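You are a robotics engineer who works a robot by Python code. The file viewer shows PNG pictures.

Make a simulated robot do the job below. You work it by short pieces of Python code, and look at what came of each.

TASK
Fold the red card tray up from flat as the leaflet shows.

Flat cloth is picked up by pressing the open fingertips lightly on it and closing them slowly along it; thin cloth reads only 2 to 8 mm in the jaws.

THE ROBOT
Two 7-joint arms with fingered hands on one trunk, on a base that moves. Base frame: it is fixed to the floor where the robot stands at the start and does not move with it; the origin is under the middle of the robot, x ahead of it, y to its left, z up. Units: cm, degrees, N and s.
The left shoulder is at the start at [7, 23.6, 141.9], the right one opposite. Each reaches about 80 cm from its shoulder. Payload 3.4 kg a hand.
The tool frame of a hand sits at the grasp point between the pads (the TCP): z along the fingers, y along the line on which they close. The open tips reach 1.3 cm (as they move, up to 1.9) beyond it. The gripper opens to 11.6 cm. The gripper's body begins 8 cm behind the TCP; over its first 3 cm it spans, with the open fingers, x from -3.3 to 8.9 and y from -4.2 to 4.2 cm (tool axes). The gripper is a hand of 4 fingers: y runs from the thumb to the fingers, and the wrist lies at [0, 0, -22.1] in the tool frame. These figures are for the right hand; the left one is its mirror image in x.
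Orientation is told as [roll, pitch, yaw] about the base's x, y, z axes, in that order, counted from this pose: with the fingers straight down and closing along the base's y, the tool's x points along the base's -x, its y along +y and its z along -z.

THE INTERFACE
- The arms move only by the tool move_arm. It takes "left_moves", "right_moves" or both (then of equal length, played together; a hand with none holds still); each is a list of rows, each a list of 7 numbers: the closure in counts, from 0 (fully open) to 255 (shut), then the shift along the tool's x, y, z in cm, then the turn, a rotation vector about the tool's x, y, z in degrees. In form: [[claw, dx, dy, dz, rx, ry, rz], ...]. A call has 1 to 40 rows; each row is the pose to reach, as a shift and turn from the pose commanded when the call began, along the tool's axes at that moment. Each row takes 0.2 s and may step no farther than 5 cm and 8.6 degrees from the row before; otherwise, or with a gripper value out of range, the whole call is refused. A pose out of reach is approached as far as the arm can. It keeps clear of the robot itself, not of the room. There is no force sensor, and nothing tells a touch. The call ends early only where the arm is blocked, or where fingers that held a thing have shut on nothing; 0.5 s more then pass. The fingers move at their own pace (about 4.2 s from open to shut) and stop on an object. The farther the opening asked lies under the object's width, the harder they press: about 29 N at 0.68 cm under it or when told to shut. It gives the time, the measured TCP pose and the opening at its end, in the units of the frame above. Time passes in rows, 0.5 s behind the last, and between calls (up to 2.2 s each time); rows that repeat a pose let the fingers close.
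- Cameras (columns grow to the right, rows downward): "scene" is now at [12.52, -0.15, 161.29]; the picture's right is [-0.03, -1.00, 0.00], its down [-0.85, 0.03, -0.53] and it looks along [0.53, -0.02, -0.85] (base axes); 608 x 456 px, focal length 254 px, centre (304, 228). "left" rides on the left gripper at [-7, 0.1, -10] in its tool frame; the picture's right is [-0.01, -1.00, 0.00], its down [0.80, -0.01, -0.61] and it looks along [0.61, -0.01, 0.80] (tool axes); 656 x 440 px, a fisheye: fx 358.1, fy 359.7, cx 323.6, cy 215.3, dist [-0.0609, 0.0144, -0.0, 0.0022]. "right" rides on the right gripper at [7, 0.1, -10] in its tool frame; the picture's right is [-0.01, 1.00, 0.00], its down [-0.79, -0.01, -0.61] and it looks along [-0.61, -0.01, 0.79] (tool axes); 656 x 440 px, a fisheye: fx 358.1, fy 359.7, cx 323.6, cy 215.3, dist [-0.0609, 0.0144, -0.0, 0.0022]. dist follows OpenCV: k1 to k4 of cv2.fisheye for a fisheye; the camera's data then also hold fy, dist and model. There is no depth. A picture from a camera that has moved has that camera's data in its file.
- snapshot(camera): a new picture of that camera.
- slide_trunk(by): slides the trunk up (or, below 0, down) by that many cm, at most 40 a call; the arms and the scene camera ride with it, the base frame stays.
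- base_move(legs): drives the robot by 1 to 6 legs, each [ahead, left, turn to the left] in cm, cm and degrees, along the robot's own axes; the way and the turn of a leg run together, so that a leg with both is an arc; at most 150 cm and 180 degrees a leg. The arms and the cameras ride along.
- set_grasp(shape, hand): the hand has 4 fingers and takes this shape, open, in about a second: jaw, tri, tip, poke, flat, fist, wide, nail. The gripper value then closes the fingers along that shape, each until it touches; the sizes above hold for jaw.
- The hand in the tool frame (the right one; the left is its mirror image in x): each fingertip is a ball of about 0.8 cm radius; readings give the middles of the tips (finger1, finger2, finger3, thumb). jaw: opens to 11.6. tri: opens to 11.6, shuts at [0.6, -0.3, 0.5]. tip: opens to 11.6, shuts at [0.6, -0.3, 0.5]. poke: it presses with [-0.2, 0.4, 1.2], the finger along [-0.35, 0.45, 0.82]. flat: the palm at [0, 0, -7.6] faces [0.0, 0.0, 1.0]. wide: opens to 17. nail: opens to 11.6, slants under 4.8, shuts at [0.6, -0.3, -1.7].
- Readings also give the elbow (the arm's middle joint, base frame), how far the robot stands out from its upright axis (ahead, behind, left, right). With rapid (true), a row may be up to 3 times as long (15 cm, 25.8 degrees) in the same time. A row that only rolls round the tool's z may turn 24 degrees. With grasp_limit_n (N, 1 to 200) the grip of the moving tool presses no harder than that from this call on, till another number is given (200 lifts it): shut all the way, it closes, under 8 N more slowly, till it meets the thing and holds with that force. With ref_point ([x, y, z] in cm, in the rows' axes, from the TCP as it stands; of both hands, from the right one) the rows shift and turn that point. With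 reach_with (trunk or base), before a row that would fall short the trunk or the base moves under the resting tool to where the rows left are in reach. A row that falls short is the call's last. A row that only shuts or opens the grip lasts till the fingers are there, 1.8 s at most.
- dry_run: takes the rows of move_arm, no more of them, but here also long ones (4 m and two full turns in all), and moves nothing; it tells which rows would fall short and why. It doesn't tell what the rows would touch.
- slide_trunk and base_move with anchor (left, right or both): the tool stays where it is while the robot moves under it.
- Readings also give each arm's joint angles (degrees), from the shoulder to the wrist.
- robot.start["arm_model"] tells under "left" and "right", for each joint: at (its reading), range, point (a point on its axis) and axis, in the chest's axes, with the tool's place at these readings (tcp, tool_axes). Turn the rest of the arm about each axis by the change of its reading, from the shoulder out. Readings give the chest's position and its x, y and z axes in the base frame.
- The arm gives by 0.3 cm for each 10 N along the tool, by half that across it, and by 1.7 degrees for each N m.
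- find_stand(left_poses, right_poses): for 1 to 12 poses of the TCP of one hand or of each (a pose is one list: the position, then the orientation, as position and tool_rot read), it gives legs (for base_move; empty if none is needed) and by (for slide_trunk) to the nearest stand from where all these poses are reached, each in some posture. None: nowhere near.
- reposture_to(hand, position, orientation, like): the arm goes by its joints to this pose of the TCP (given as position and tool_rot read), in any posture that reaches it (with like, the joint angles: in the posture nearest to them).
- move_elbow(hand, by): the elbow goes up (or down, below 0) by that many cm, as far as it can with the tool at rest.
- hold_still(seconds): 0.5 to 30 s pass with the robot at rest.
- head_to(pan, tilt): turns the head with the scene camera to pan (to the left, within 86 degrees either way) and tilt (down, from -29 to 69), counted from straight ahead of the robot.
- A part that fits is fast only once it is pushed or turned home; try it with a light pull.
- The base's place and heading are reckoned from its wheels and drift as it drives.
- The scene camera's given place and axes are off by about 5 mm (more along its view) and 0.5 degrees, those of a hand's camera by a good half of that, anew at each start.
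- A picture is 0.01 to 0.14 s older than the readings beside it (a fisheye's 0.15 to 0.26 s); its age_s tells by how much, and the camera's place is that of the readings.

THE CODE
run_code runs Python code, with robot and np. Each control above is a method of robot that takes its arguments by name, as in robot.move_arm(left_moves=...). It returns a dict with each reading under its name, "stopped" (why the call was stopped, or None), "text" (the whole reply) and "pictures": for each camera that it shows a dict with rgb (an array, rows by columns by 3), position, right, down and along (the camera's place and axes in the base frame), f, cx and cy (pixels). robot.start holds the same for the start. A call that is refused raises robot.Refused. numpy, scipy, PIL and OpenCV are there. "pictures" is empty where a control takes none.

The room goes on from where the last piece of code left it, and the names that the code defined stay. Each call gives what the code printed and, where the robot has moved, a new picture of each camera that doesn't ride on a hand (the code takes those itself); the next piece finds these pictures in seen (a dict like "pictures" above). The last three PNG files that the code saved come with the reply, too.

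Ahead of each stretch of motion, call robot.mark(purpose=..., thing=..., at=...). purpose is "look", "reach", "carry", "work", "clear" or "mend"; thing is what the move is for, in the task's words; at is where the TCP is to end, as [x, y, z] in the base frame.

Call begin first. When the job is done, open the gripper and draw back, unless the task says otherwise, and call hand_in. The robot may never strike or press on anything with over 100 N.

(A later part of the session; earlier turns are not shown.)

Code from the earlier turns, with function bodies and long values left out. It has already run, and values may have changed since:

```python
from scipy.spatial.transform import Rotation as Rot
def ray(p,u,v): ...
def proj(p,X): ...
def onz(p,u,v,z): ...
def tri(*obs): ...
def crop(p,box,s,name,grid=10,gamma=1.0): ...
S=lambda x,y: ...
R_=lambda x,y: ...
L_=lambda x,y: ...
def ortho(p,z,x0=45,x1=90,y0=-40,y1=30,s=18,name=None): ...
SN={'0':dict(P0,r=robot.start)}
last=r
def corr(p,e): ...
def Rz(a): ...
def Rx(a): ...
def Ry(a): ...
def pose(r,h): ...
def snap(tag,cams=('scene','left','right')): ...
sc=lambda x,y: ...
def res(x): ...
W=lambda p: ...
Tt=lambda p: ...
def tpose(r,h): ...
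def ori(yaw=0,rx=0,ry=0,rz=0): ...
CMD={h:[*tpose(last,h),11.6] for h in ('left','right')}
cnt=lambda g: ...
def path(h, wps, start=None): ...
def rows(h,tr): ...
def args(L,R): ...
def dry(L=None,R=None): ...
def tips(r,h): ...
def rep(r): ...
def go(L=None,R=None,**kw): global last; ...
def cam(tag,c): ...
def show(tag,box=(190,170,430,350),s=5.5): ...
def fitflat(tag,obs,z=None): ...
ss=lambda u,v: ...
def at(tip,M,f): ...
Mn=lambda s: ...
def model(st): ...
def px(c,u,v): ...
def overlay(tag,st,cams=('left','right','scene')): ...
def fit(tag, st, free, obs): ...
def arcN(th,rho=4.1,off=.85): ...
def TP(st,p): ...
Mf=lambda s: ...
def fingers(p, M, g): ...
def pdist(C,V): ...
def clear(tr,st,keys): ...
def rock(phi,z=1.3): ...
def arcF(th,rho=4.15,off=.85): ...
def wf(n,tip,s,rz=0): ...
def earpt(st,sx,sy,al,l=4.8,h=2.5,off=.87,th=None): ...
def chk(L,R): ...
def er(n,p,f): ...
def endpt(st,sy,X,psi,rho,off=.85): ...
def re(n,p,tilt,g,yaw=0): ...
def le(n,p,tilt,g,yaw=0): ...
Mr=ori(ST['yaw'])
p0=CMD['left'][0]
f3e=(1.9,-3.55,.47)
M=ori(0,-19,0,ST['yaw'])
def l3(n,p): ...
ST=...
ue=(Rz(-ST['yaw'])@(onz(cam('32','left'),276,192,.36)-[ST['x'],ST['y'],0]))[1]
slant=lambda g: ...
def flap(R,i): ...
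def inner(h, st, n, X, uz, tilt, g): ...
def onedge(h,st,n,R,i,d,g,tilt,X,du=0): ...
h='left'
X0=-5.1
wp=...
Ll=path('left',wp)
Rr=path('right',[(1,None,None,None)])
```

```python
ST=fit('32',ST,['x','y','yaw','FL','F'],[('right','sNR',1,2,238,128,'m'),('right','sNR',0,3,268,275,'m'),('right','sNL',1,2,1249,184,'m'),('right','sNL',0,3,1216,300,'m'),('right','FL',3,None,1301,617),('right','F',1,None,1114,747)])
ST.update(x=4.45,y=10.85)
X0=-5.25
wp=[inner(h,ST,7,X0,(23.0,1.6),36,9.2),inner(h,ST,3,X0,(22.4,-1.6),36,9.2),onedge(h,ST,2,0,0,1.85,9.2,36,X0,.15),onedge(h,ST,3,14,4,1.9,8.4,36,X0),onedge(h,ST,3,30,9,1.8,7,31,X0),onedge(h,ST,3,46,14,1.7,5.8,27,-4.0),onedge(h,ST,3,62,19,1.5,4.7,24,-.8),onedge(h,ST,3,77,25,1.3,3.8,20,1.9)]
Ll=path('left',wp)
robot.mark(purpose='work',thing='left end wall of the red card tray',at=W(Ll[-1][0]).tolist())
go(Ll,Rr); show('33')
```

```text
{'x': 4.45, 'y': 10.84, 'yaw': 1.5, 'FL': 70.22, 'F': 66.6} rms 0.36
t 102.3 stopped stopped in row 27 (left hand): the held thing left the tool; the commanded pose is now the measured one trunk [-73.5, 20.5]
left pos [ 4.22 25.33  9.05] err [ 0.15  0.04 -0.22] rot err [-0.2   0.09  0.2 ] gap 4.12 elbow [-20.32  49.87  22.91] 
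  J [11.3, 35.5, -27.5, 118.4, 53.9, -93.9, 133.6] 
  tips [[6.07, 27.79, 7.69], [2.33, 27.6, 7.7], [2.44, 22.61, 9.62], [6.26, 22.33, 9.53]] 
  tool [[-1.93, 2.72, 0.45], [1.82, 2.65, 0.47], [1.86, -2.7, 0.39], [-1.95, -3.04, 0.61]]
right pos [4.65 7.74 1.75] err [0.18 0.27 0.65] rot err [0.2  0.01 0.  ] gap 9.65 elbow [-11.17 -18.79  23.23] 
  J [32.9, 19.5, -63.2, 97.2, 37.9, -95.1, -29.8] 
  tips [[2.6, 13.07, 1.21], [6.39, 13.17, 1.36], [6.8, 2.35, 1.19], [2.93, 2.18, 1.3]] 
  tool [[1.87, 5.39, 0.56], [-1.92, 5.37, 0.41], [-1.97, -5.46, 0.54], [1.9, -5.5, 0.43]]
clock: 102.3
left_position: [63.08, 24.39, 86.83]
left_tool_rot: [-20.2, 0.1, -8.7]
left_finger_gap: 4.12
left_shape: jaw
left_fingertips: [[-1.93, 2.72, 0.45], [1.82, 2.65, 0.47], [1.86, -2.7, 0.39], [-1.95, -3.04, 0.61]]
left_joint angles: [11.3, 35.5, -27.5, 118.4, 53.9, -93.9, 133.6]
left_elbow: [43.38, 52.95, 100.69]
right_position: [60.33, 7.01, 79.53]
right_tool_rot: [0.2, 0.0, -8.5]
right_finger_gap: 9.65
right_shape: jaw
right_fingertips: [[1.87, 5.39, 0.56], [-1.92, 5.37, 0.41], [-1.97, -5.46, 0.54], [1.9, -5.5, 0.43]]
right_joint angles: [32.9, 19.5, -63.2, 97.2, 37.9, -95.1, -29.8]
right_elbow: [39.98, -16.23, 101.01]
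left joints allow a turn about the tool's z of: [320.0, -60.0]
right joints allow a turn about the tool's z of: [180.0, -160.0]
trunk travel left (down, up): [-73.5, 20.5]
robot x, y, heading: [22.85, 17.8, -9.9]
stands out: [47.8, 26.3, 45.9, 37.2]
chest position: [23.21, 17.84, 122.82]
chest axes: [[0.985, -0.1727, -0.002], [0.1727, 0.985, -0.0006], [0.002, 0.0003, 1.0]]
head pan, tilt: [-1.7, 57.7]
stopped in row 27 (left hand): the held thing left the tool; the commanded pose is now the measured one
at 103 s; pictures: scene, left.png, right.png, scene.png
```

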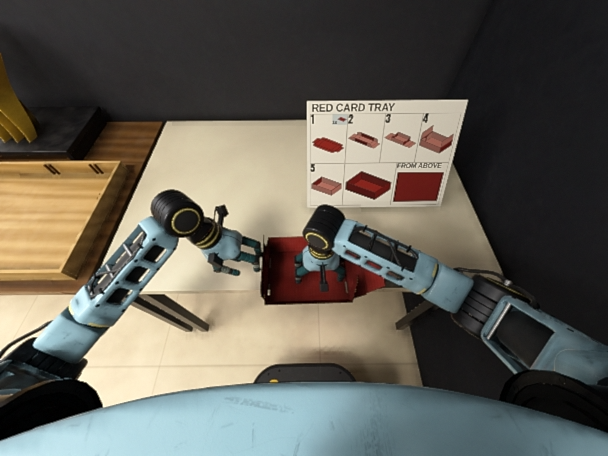

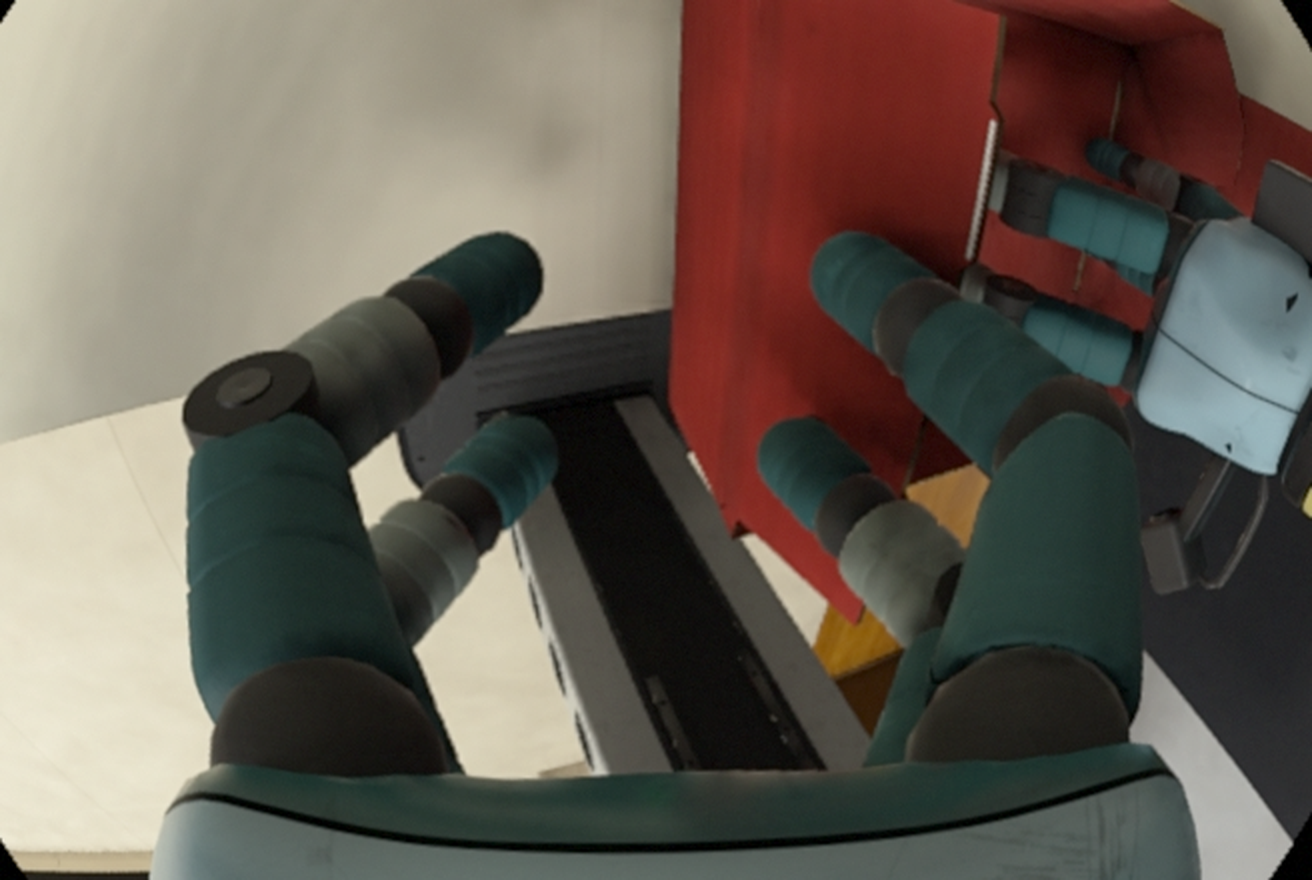

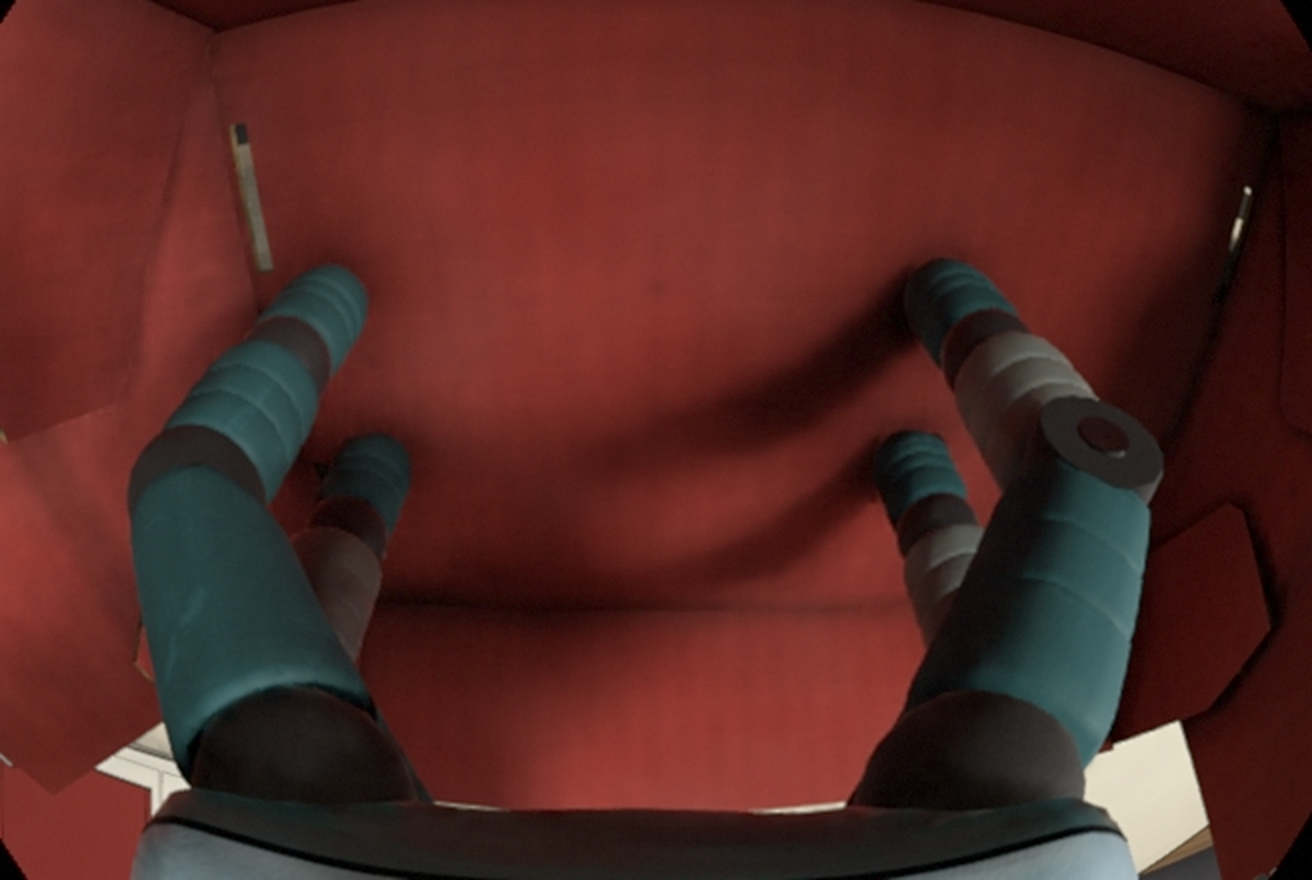

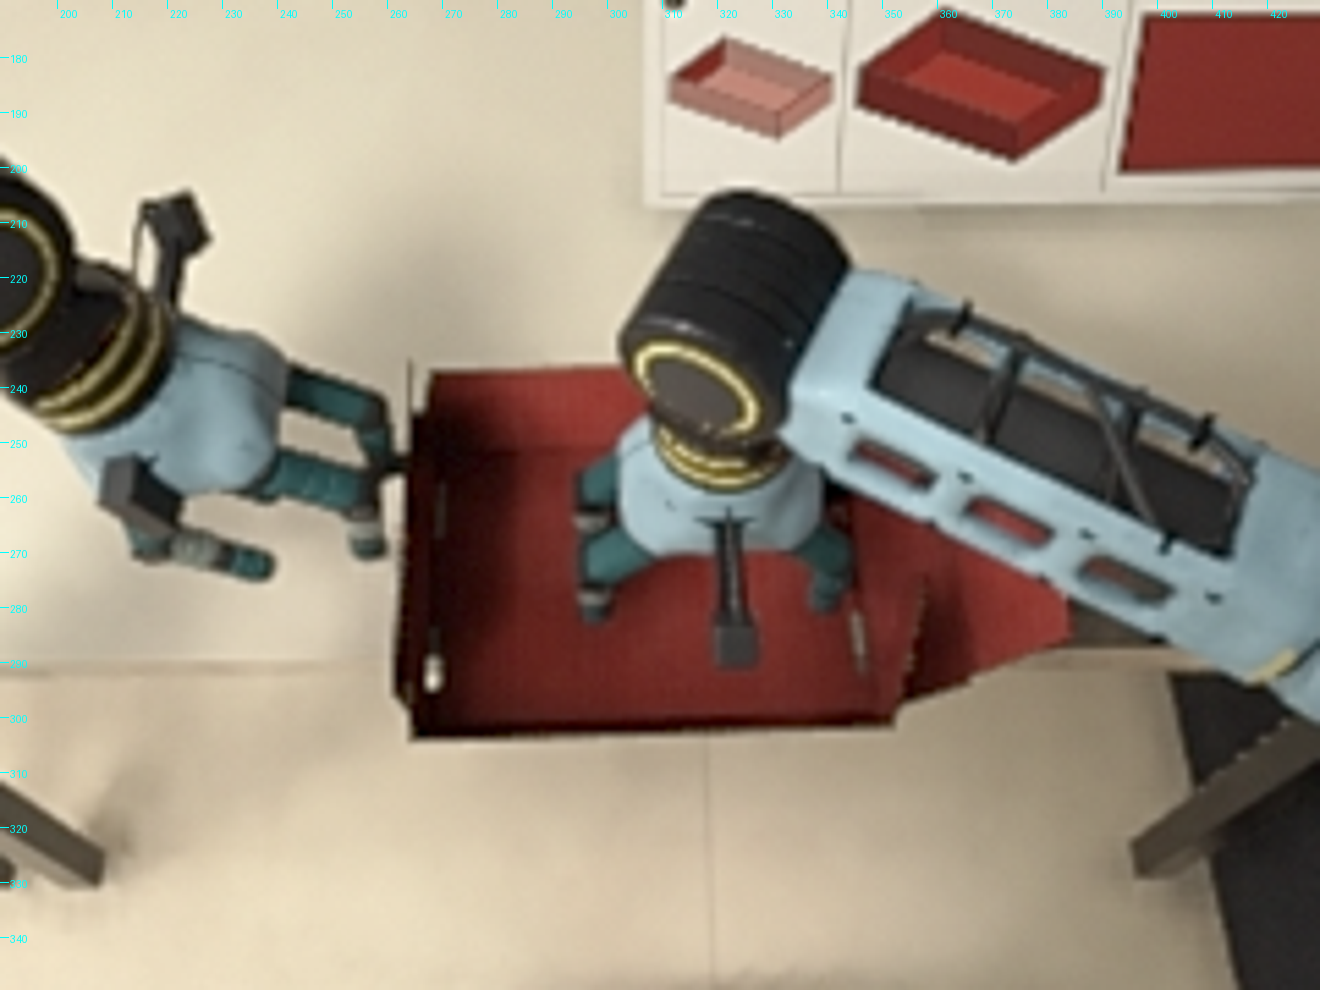

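```python
import re as RE, ast
def sync(apply=True):
    r=robot.dry_run(left_moves=[[cnt(CMD['left'][2]),0,0,0,0,0,0]],right_moves=[[cnt(CMD['right'][2]),0,0,0,0,0,0]])
    for h in ('left','right'):
        F=Tt(np.array(ast.literal_eval(RE.search(h+r' fingertips at the last pose.*?: (\[\[.*?\]\])',r['text']).group(1))))
        f=np.array(last[h+'_fingertips']);p=(F-f@CMD[h][1].T).mean(0)
        rr,_=Rot.align_vectors(F-F.mean(0),(f-f.mean(0))@CMD[h][1].T)
        print(h,'commanded',p,'mine',CMD[h][0],'rot',rr.as_rotvec(degrees=True))
        if apply: CMD[h][0]=p
sync()
ST=fit('33',dict(ST,L=77,iL=20,FL=85,NL=85),['L','iL','FL','F'],[('left','iL',2,None,859,624),('left','L',2,None,733,538),('left','iL',1,2,1003,30),('right','FL',3,None,1272,626),('right','F',1,None,1112,747),('right','L',1,None,1180,720)])
```

```text
left commanded [ 3.97 25.46  9.17] mine [ 4.07 25.3   9.27] rot [-0.47 -0.37  1.2 ]
right commanded [4.52 7.61 1.66] mine [4.47 7.47 1.1 ] rot [ 0.52  0.33 -0.02]
{'L': 84.67, 'iL': 18.28, 'FL': 87.58, 'F': 66.0} rms 3.48
at 103 s; pictures: scene
```

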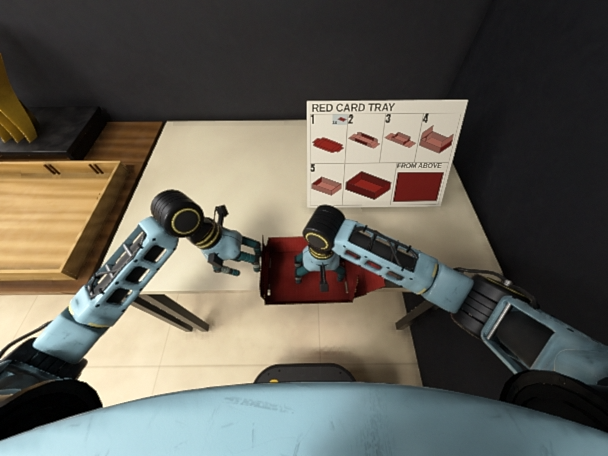

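```python
CMD['left'][0]=np.array([4.1,25.36,9.12])
def onface(h,st,n,R,i,s,g,tilt,X=1.9):
    p2,e,nn=flap(R,i);return inner(h,st,n,X,p2+s*e+.9*nn,tilt,g)
h='left'
Ll=path('left',[(1,None,None,None),onface(h,ST,3,87,40,4.0,3.8,17),onface(h,ST,3,89,66,3.9,3.8,14),onface(h,ST,3,90,92,3.8,3.8,11)])
Rr=path('right',[(2,(4.52,7.61,1.1),None,None)])
chk(Ll,Rr);dry(Ll,Rr)
robot.mark(purpose='work',thing='left inner wall of the red card tray',at=W(Ll[-1][0]).tolist())
go(Ll,Rr); show('34')
```

```text
left max step 1.19 1.0
right max step 0.28 0.0
hands apart [8.2, 8.3, 7.9, 6.9, 6.0, 5.3, 4.5, 3.8, 3.2, 2.6, 2.4]
DRY every row is in reach
left fingertips at the last pose, as now bent (base frame): [[64.3, 21.4, 83.5], [60.5, 22.0, 83.5], [59.7, 16.7, 84.6], [63.5, 16.1, 84.6]]
right fingertips at the last pose, as now bent (base frame): [[59.1, 12.4, 78.4], [62.9, 11.9, 78.4], [61.3, 1.3, 78.4], [57.5, 1.8, 78.4]]
t 105.2 stopped None trunk [-73.5, 20.5]
left pos [ 4.1  20.01  6.73] err [-0.12  0.03  0.08] rot err [-0.51  0.29  0.  ] gap 3.96 elbow [-17.11  45.18  21.64] 
  J [18.9, 25.1, -41.3, 112.0, 40.5, -98.9, 141.3] 
  tips [[5.95, 22.64, 5.74], [2.21, 22.47, 5.75], [2.32, 17.14, 6.83], [5.99, 17.41, 6.84]] 
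  tool [[-1.93, 2.72, 0.45], [1.82, 2.65, 0.47], [1.85, -2.79, 0.48], [-1.83, -2.62, 0.41]]
right pos [4.55 7.65 1.68] err [0.03 0.04 0.58] rot err [ 0.1 -0.1  0. ] gap 9.61 elbow [-11.19 -18.18  23.64] 
  J [32.8, 19.6, -63.3, 97.0, 37.7, -94.9, -29.9] 
  tips [[2.55, 13.04, 1.14], [6.3, 13.08, 1.28], [6.7, 2.26, 1.14], [2.84, 2.09, 1.24]] 
  tool [[1.83, 5.45, 0.55], [-1.92, 5.37, 0.41], [-1.97, -5.46, 0.54], [1.9, -5.5, 0.43]]
at 105 s; pictures: scene, left.png, right.png, scene.png
```

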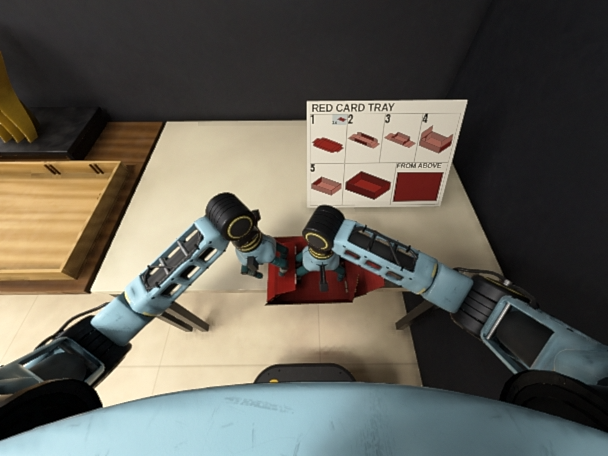

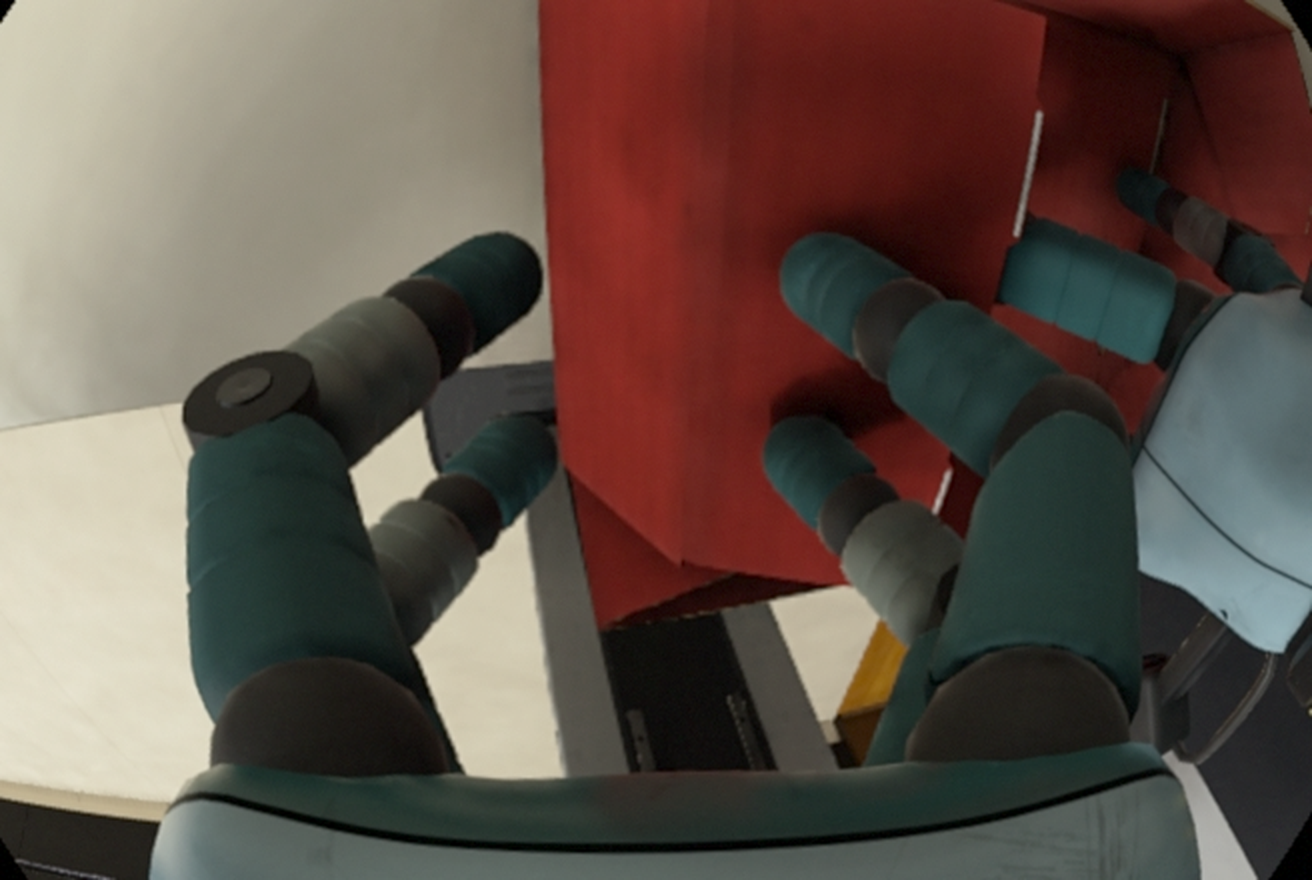

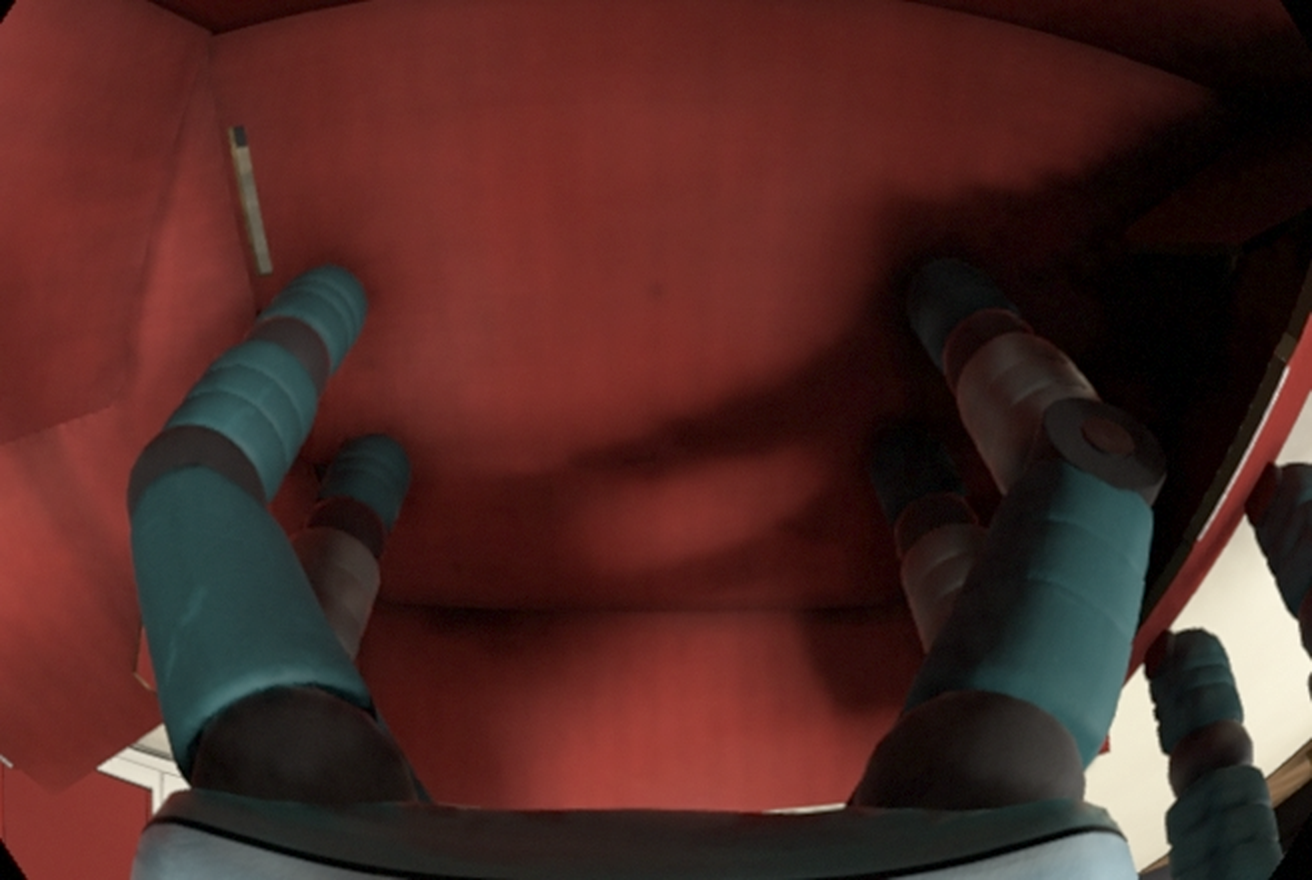

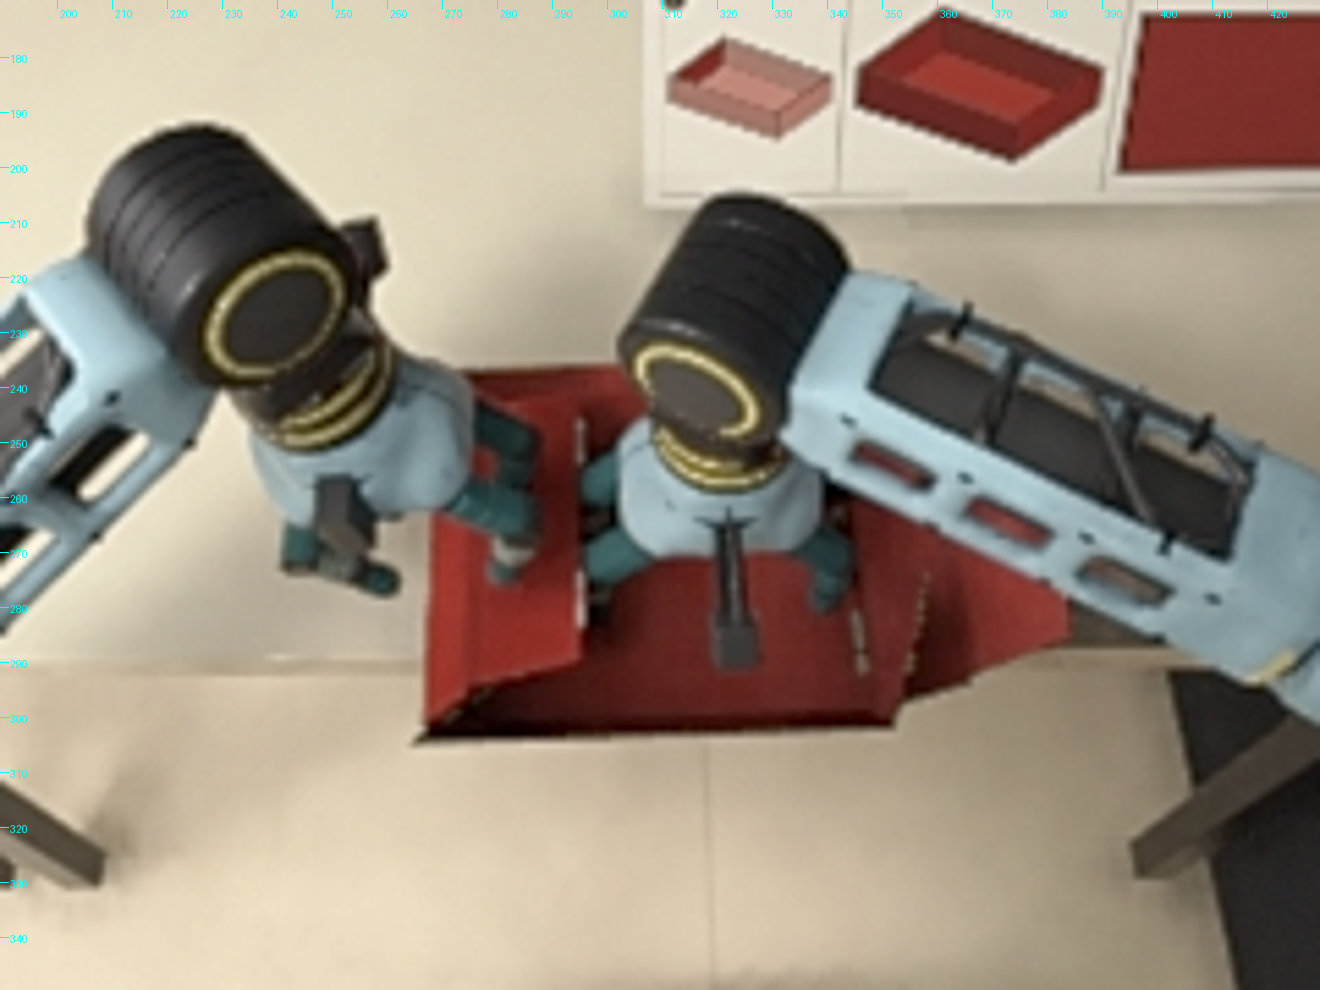

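```python
s34=fit('34',dict(ST,L=108,iL=60,FL=135,NL=135),['L','iL','N','NL'],[('left','L',2,None,682,565),('left','iL',1,None,1046,17),('left','N',1,None,598,632),('left','NL',4,5,735,576),('scene','iL',2,None,580,660),('scene','L',2,None,470,688),('right','iL',1,2,1305,300)])
overlay('34',s34)
crop(SN['34']['right'],(440,20,656,400),2.8,'right.png',gamma=.35)
```

```text
{'L': 120.86, 'iL': 32.71, 'N': 74.58, 'NL': 161.4} rms 2.58
at 105 s; pictures: left.png, scene.png, right.png
```

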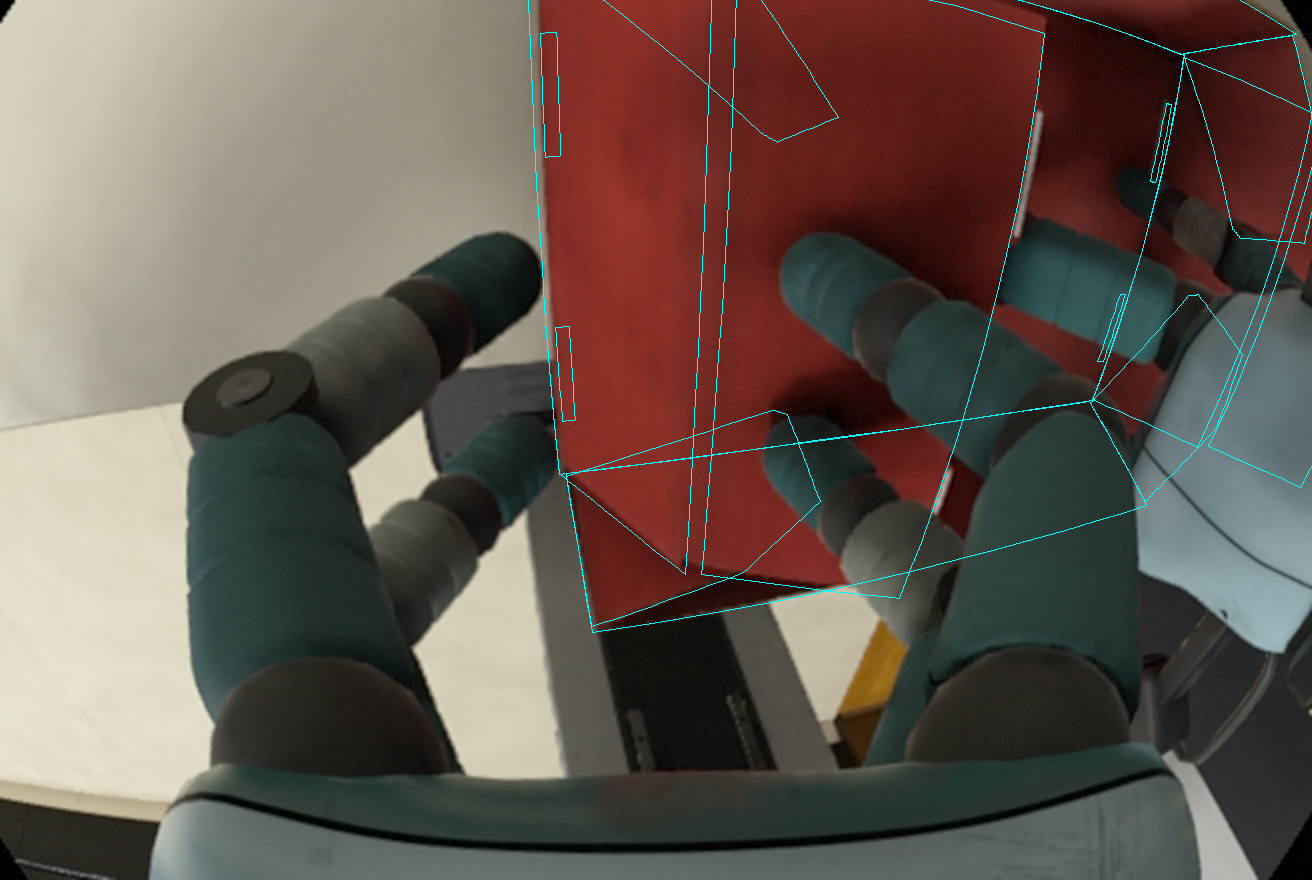

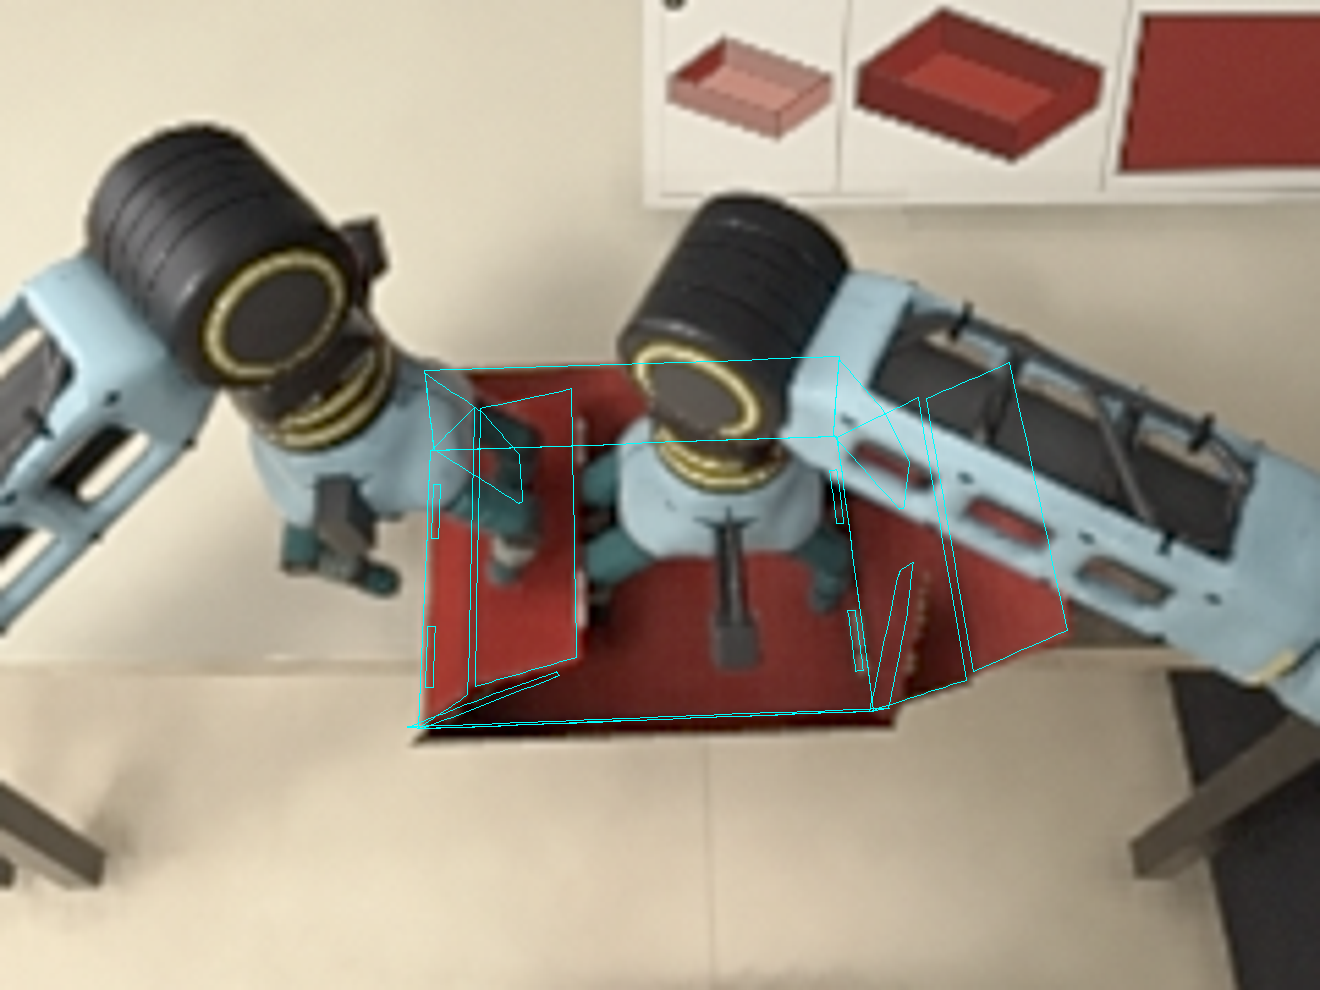

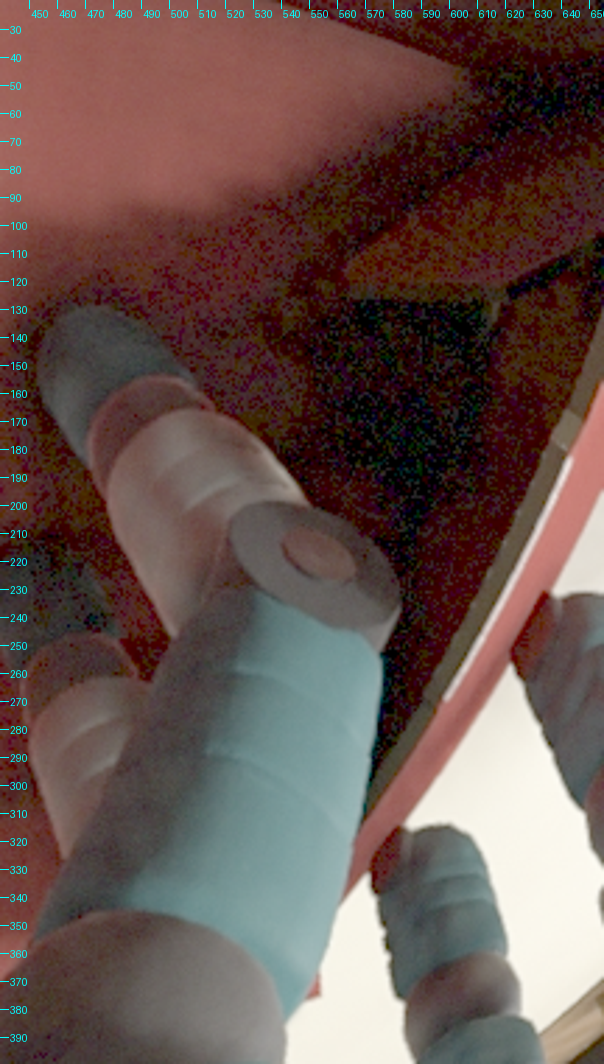

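```python
h='left'
Ll=path('left',[onface(h,ST,3,89,62,3.9,3.8,14),onface(h,ST,2,86,34,4.0,3.8,15),inner(h,ST,3,1.9,(13.6,10.6),14,4.6),inner(h,ST,2,1.9,(14.6,12.8),12,5.6)])
Rr=path('right',[(1,None,None,None)])
robot.mark(purpose='mend',thing='left end wall of the red card tray',at=W(Ll[-1][0]).tolist())
go(Ll,Rr); show('35')
```

```text
t 107.7 stopped None trunk [-73.5, 20.5]
left pos [ 3.94 28.98 12.49] err [-0.03 -0.08 -0.02] rot err [-0.11  0.3   0.  ] gap 5.55 elbow [-18.96  52.06  25.12] 
  J [16.7, 40.4, -27.7, 122.6, 56.0, -102.7, 137.8] 
  tips [[5.7, 32.43, 11.33], [1.96, 32.35, 11.39], [2.24, 25.44, 12.88], [5.85, 25.47, 12.89]] 
  tool [[-1.85, 3.57, 0.41], [1.89, 3.58, 0.37], [1.8, -3.5, 0.36], [-1.81, -3.57, 0.35]]
right pos [4.55 7.66 1.68] err [0.03 0.05 0.58] rot err [ 0.2  -0.09  0.  ] gap 9.61 elbow [-11.15 -18.59  22.98] 
  J [32.8, 19.6, -63.3, 97.1, 37.8, -94.9, -29.9] 
  tips [[2.54, 13.05, 1.15], [6.29, 13.09, 1.29], [6.7, 2.27, 1.13], [2.84, 2.1, 1.23]] 
  tool [[1.83, 5.45, 0.55], [-1.92, 5.37, 0.41], [-1.97, -5.46, 0.54], [1.9, -5.5, 0.43]]
at 108 s; pictures: scene, left.png, right.png, scene.png
```

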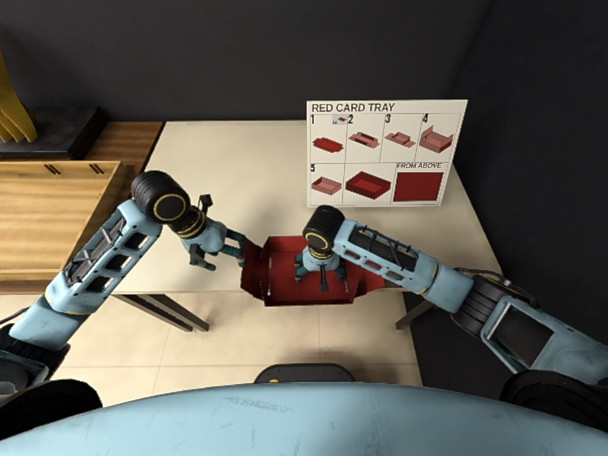

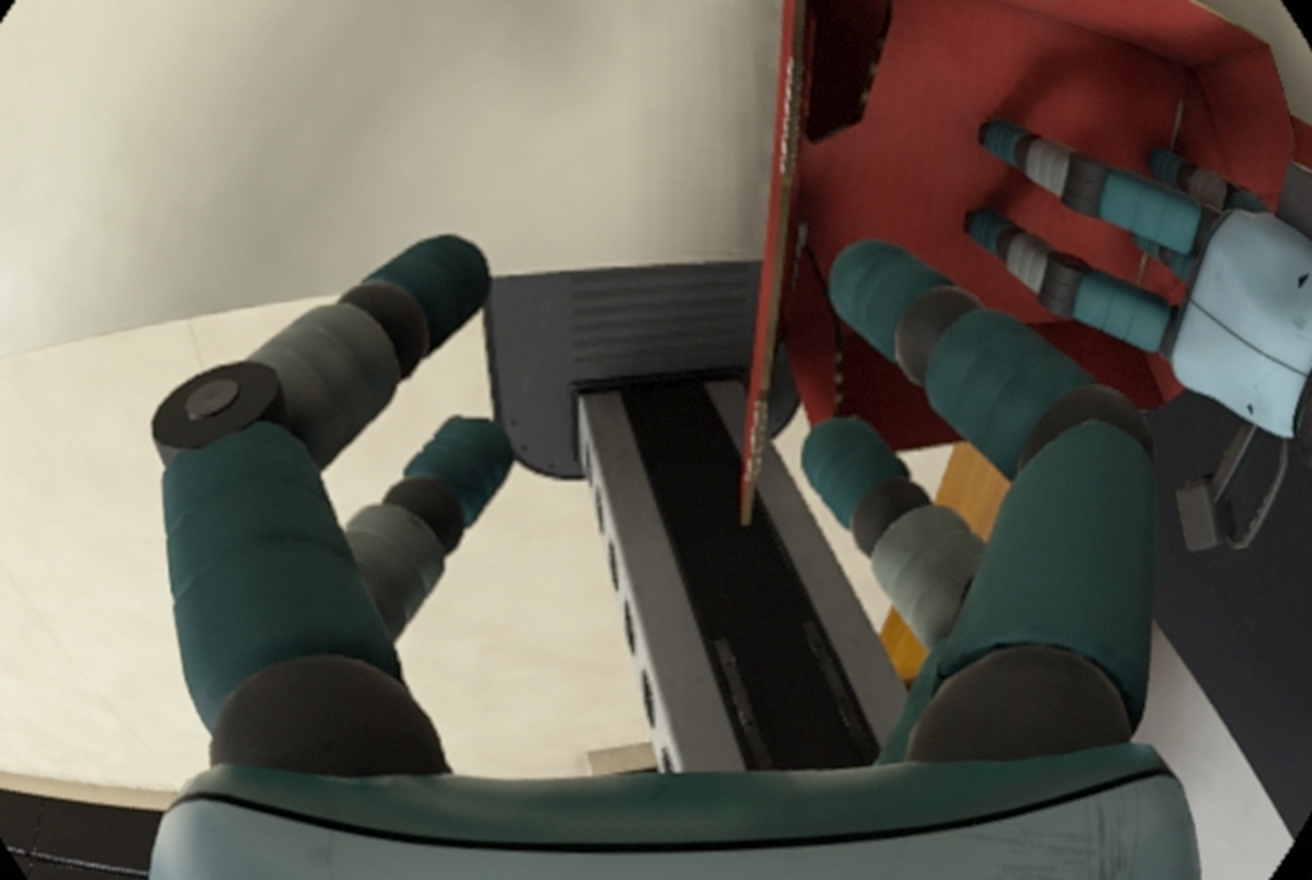

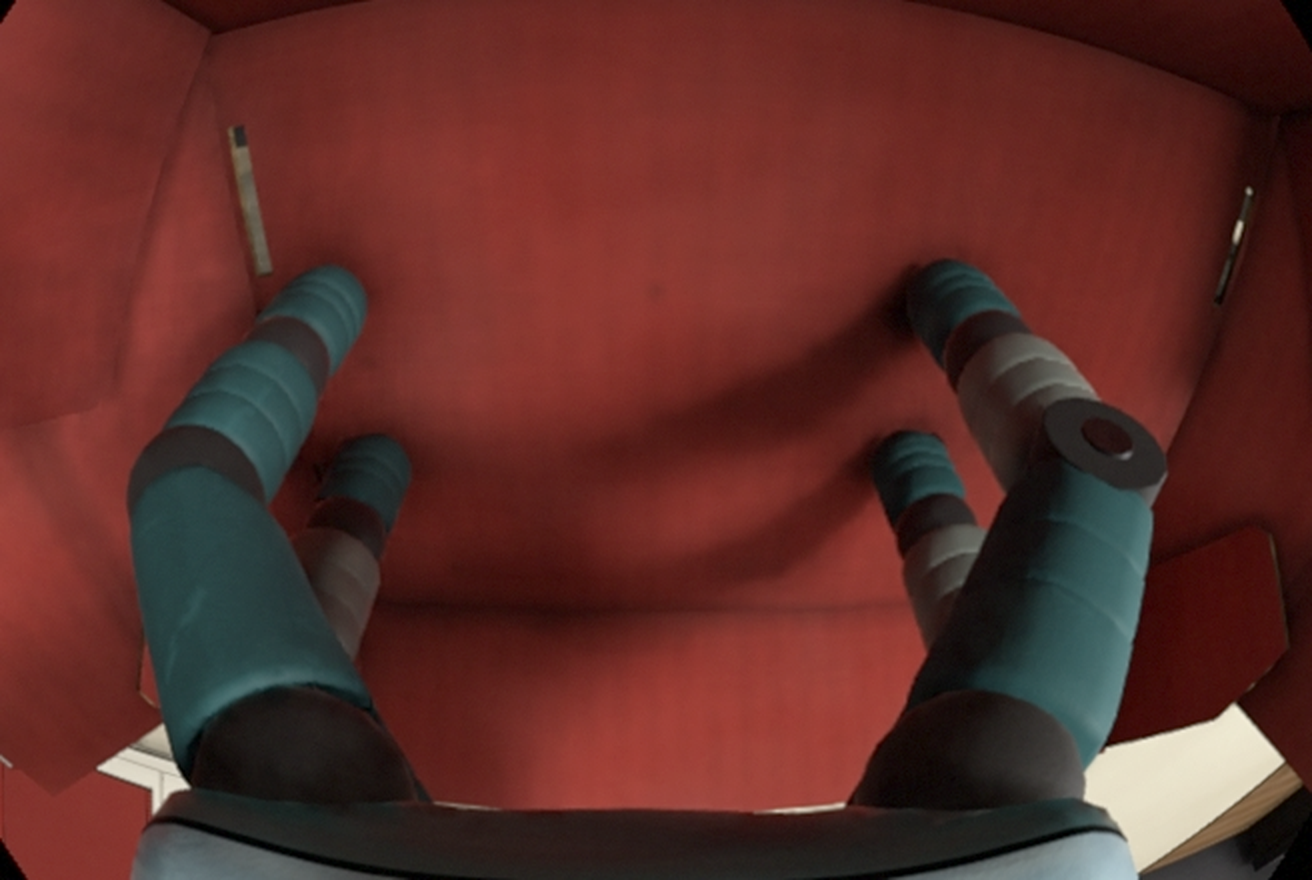

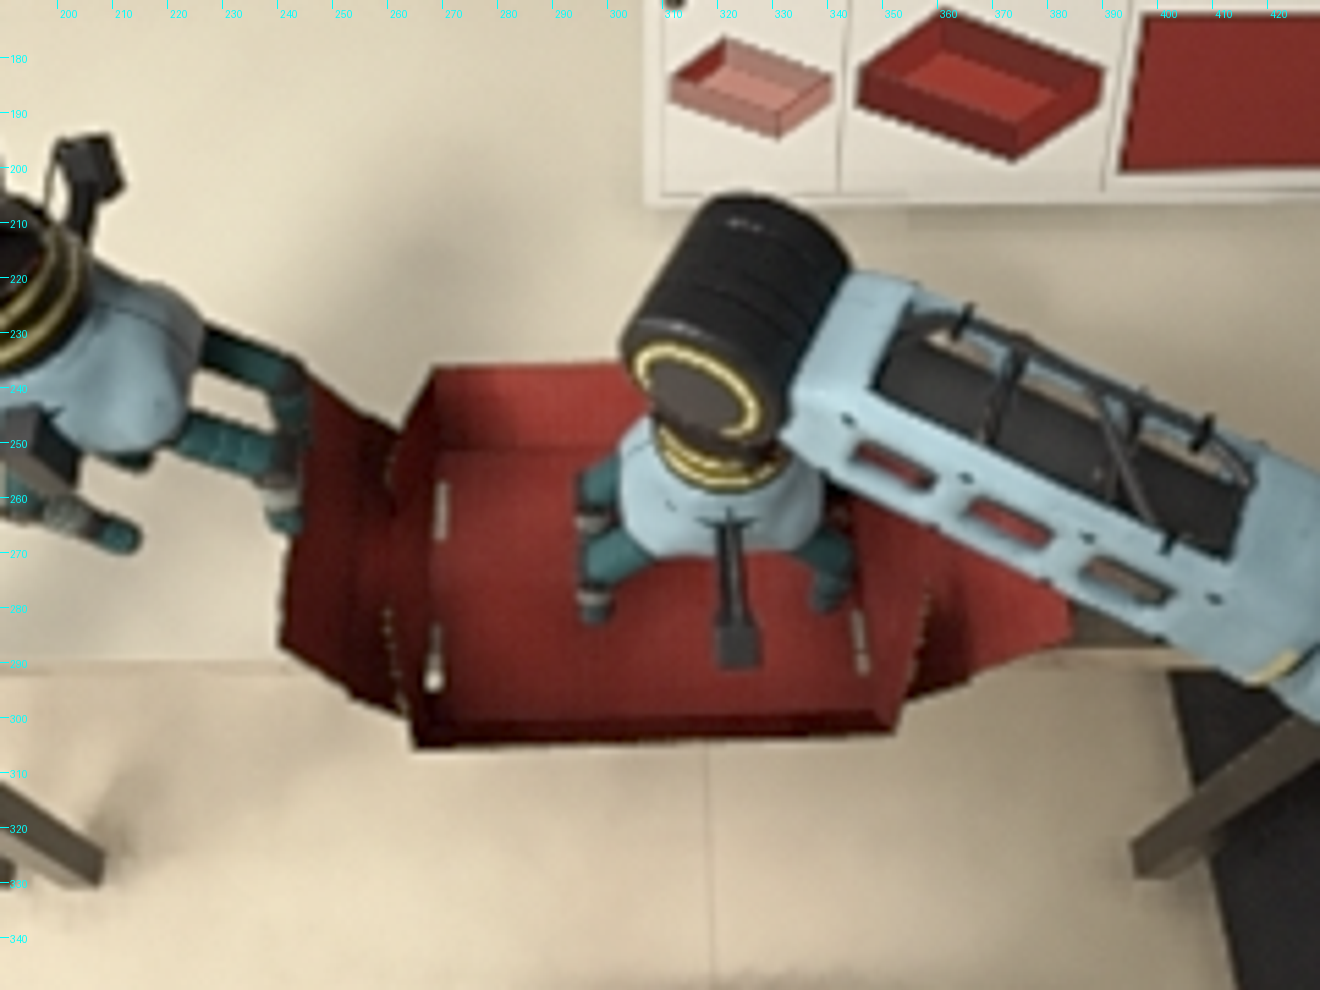

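```python
ST=fit('35',dict(ST,L=60,iL=8,FL=75,NL=75,F=62,N=62),['x','y','yaw','L','iL','FL','F','N'],[('right','sNR',1,2,237,126,'m'),('right','sNR',0,3,264,274,'m'),('right','sNL',1,2,1251,187,'m'),('right','sNL',0,3,1218,304,'m'),('right','FL',3,None,1287,648),('right','L',1,None,1234,704),('left','iL',2,None,745,526),('scene','iL',2,None,279,646),('scene','N',1,None,413,750),('scene','N',2,None,896,735),('scene','F',1,None,433,367),('left','F',2,None,1270,45),('left','N',1,2,920,448)])
Mw=lambda t,b=0:ori(-90,-t,b,ST['yaw'])
Ll=path('left',[(8,TP(ST,(-.6,12.6,13.0)),ori(-55,-14,0,ST['yaw']),9.6),(3,TP(ST,(-1,9.4,11.6)),ori(-78,-15,0,ST['yaw']),11),(3,TP(ST,(-1.3,8.0,8.6)),Mw(16),11.6)])
Rr=path('right',[(1,None,None,None)])
chk(Ll+[[TP(ST,(-1.3,7.4,5)),Mw(16,-8),11.6],[TP(ST,(1,7.4,4.2)),Mw(16),11.6],[TP(ST,(0,7.4,3.4)),Mw(16),11.6]],Rr);clear(Ll,ST,['iL','FL','NL']);dry(Ll+[[TP(ST,(0,7.4,3.4)),Mw(16),11.6]],Rr)
```

```text
{'x': 4.42, 'y': 10.86, 'yaw': 1.53, 'L': 60.7, 'iL': 7.26, 'FL': 79.46, 'F': 62.1, 'N': 62.96} rms 2.2
left max step 3.65 8.0
right max step 0.0 0.0
hands apart [11.1, 10.7, 10.1, 9.4, 8.7, 8.1, 7.5, 6.6, 5.0, 3.3, 1.6, 0.4, -0.2, -0.4, -0.3, 1.4, 0.7, 0.6]
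iL [2.1, 2.3, 2.5, 2.9, 2.6, 1.7, 1.2, 1.5, 0.5, 0.7, 2.0, 2.6, 3.0, 3.4]
FL [6.3, 6.4, 6.7, 7.1, 7.7, 6.9, 6.2, 5.6, 5.0, 4.3, 3.3, 2.2, 1.2, 1.1]
NL [6.2, 6.1, 6.1, 6.0, 6.0, 6.0, 5.9, 5.9, 5.6, 5.1, 4.5, 3.6, 2.4, 1.6]
DRY every row is in reach
left fingertips at the last pose, as now bent (base frame): [[65.0, 15.0, 81.3], [65.5, 18.6, 80.3], [58.5, 19.7, 80.3], [57.9, 16.2, 81.3]]
right fingertips at the last pose, as now bent (base frame): [[59.1, 12.4, 78.4], [62.9, 11.9, 78.4], [61.3, 1.2, 78.4], [57.5, 1.7, 78.4]]
at 108 s; pictures: scene
```

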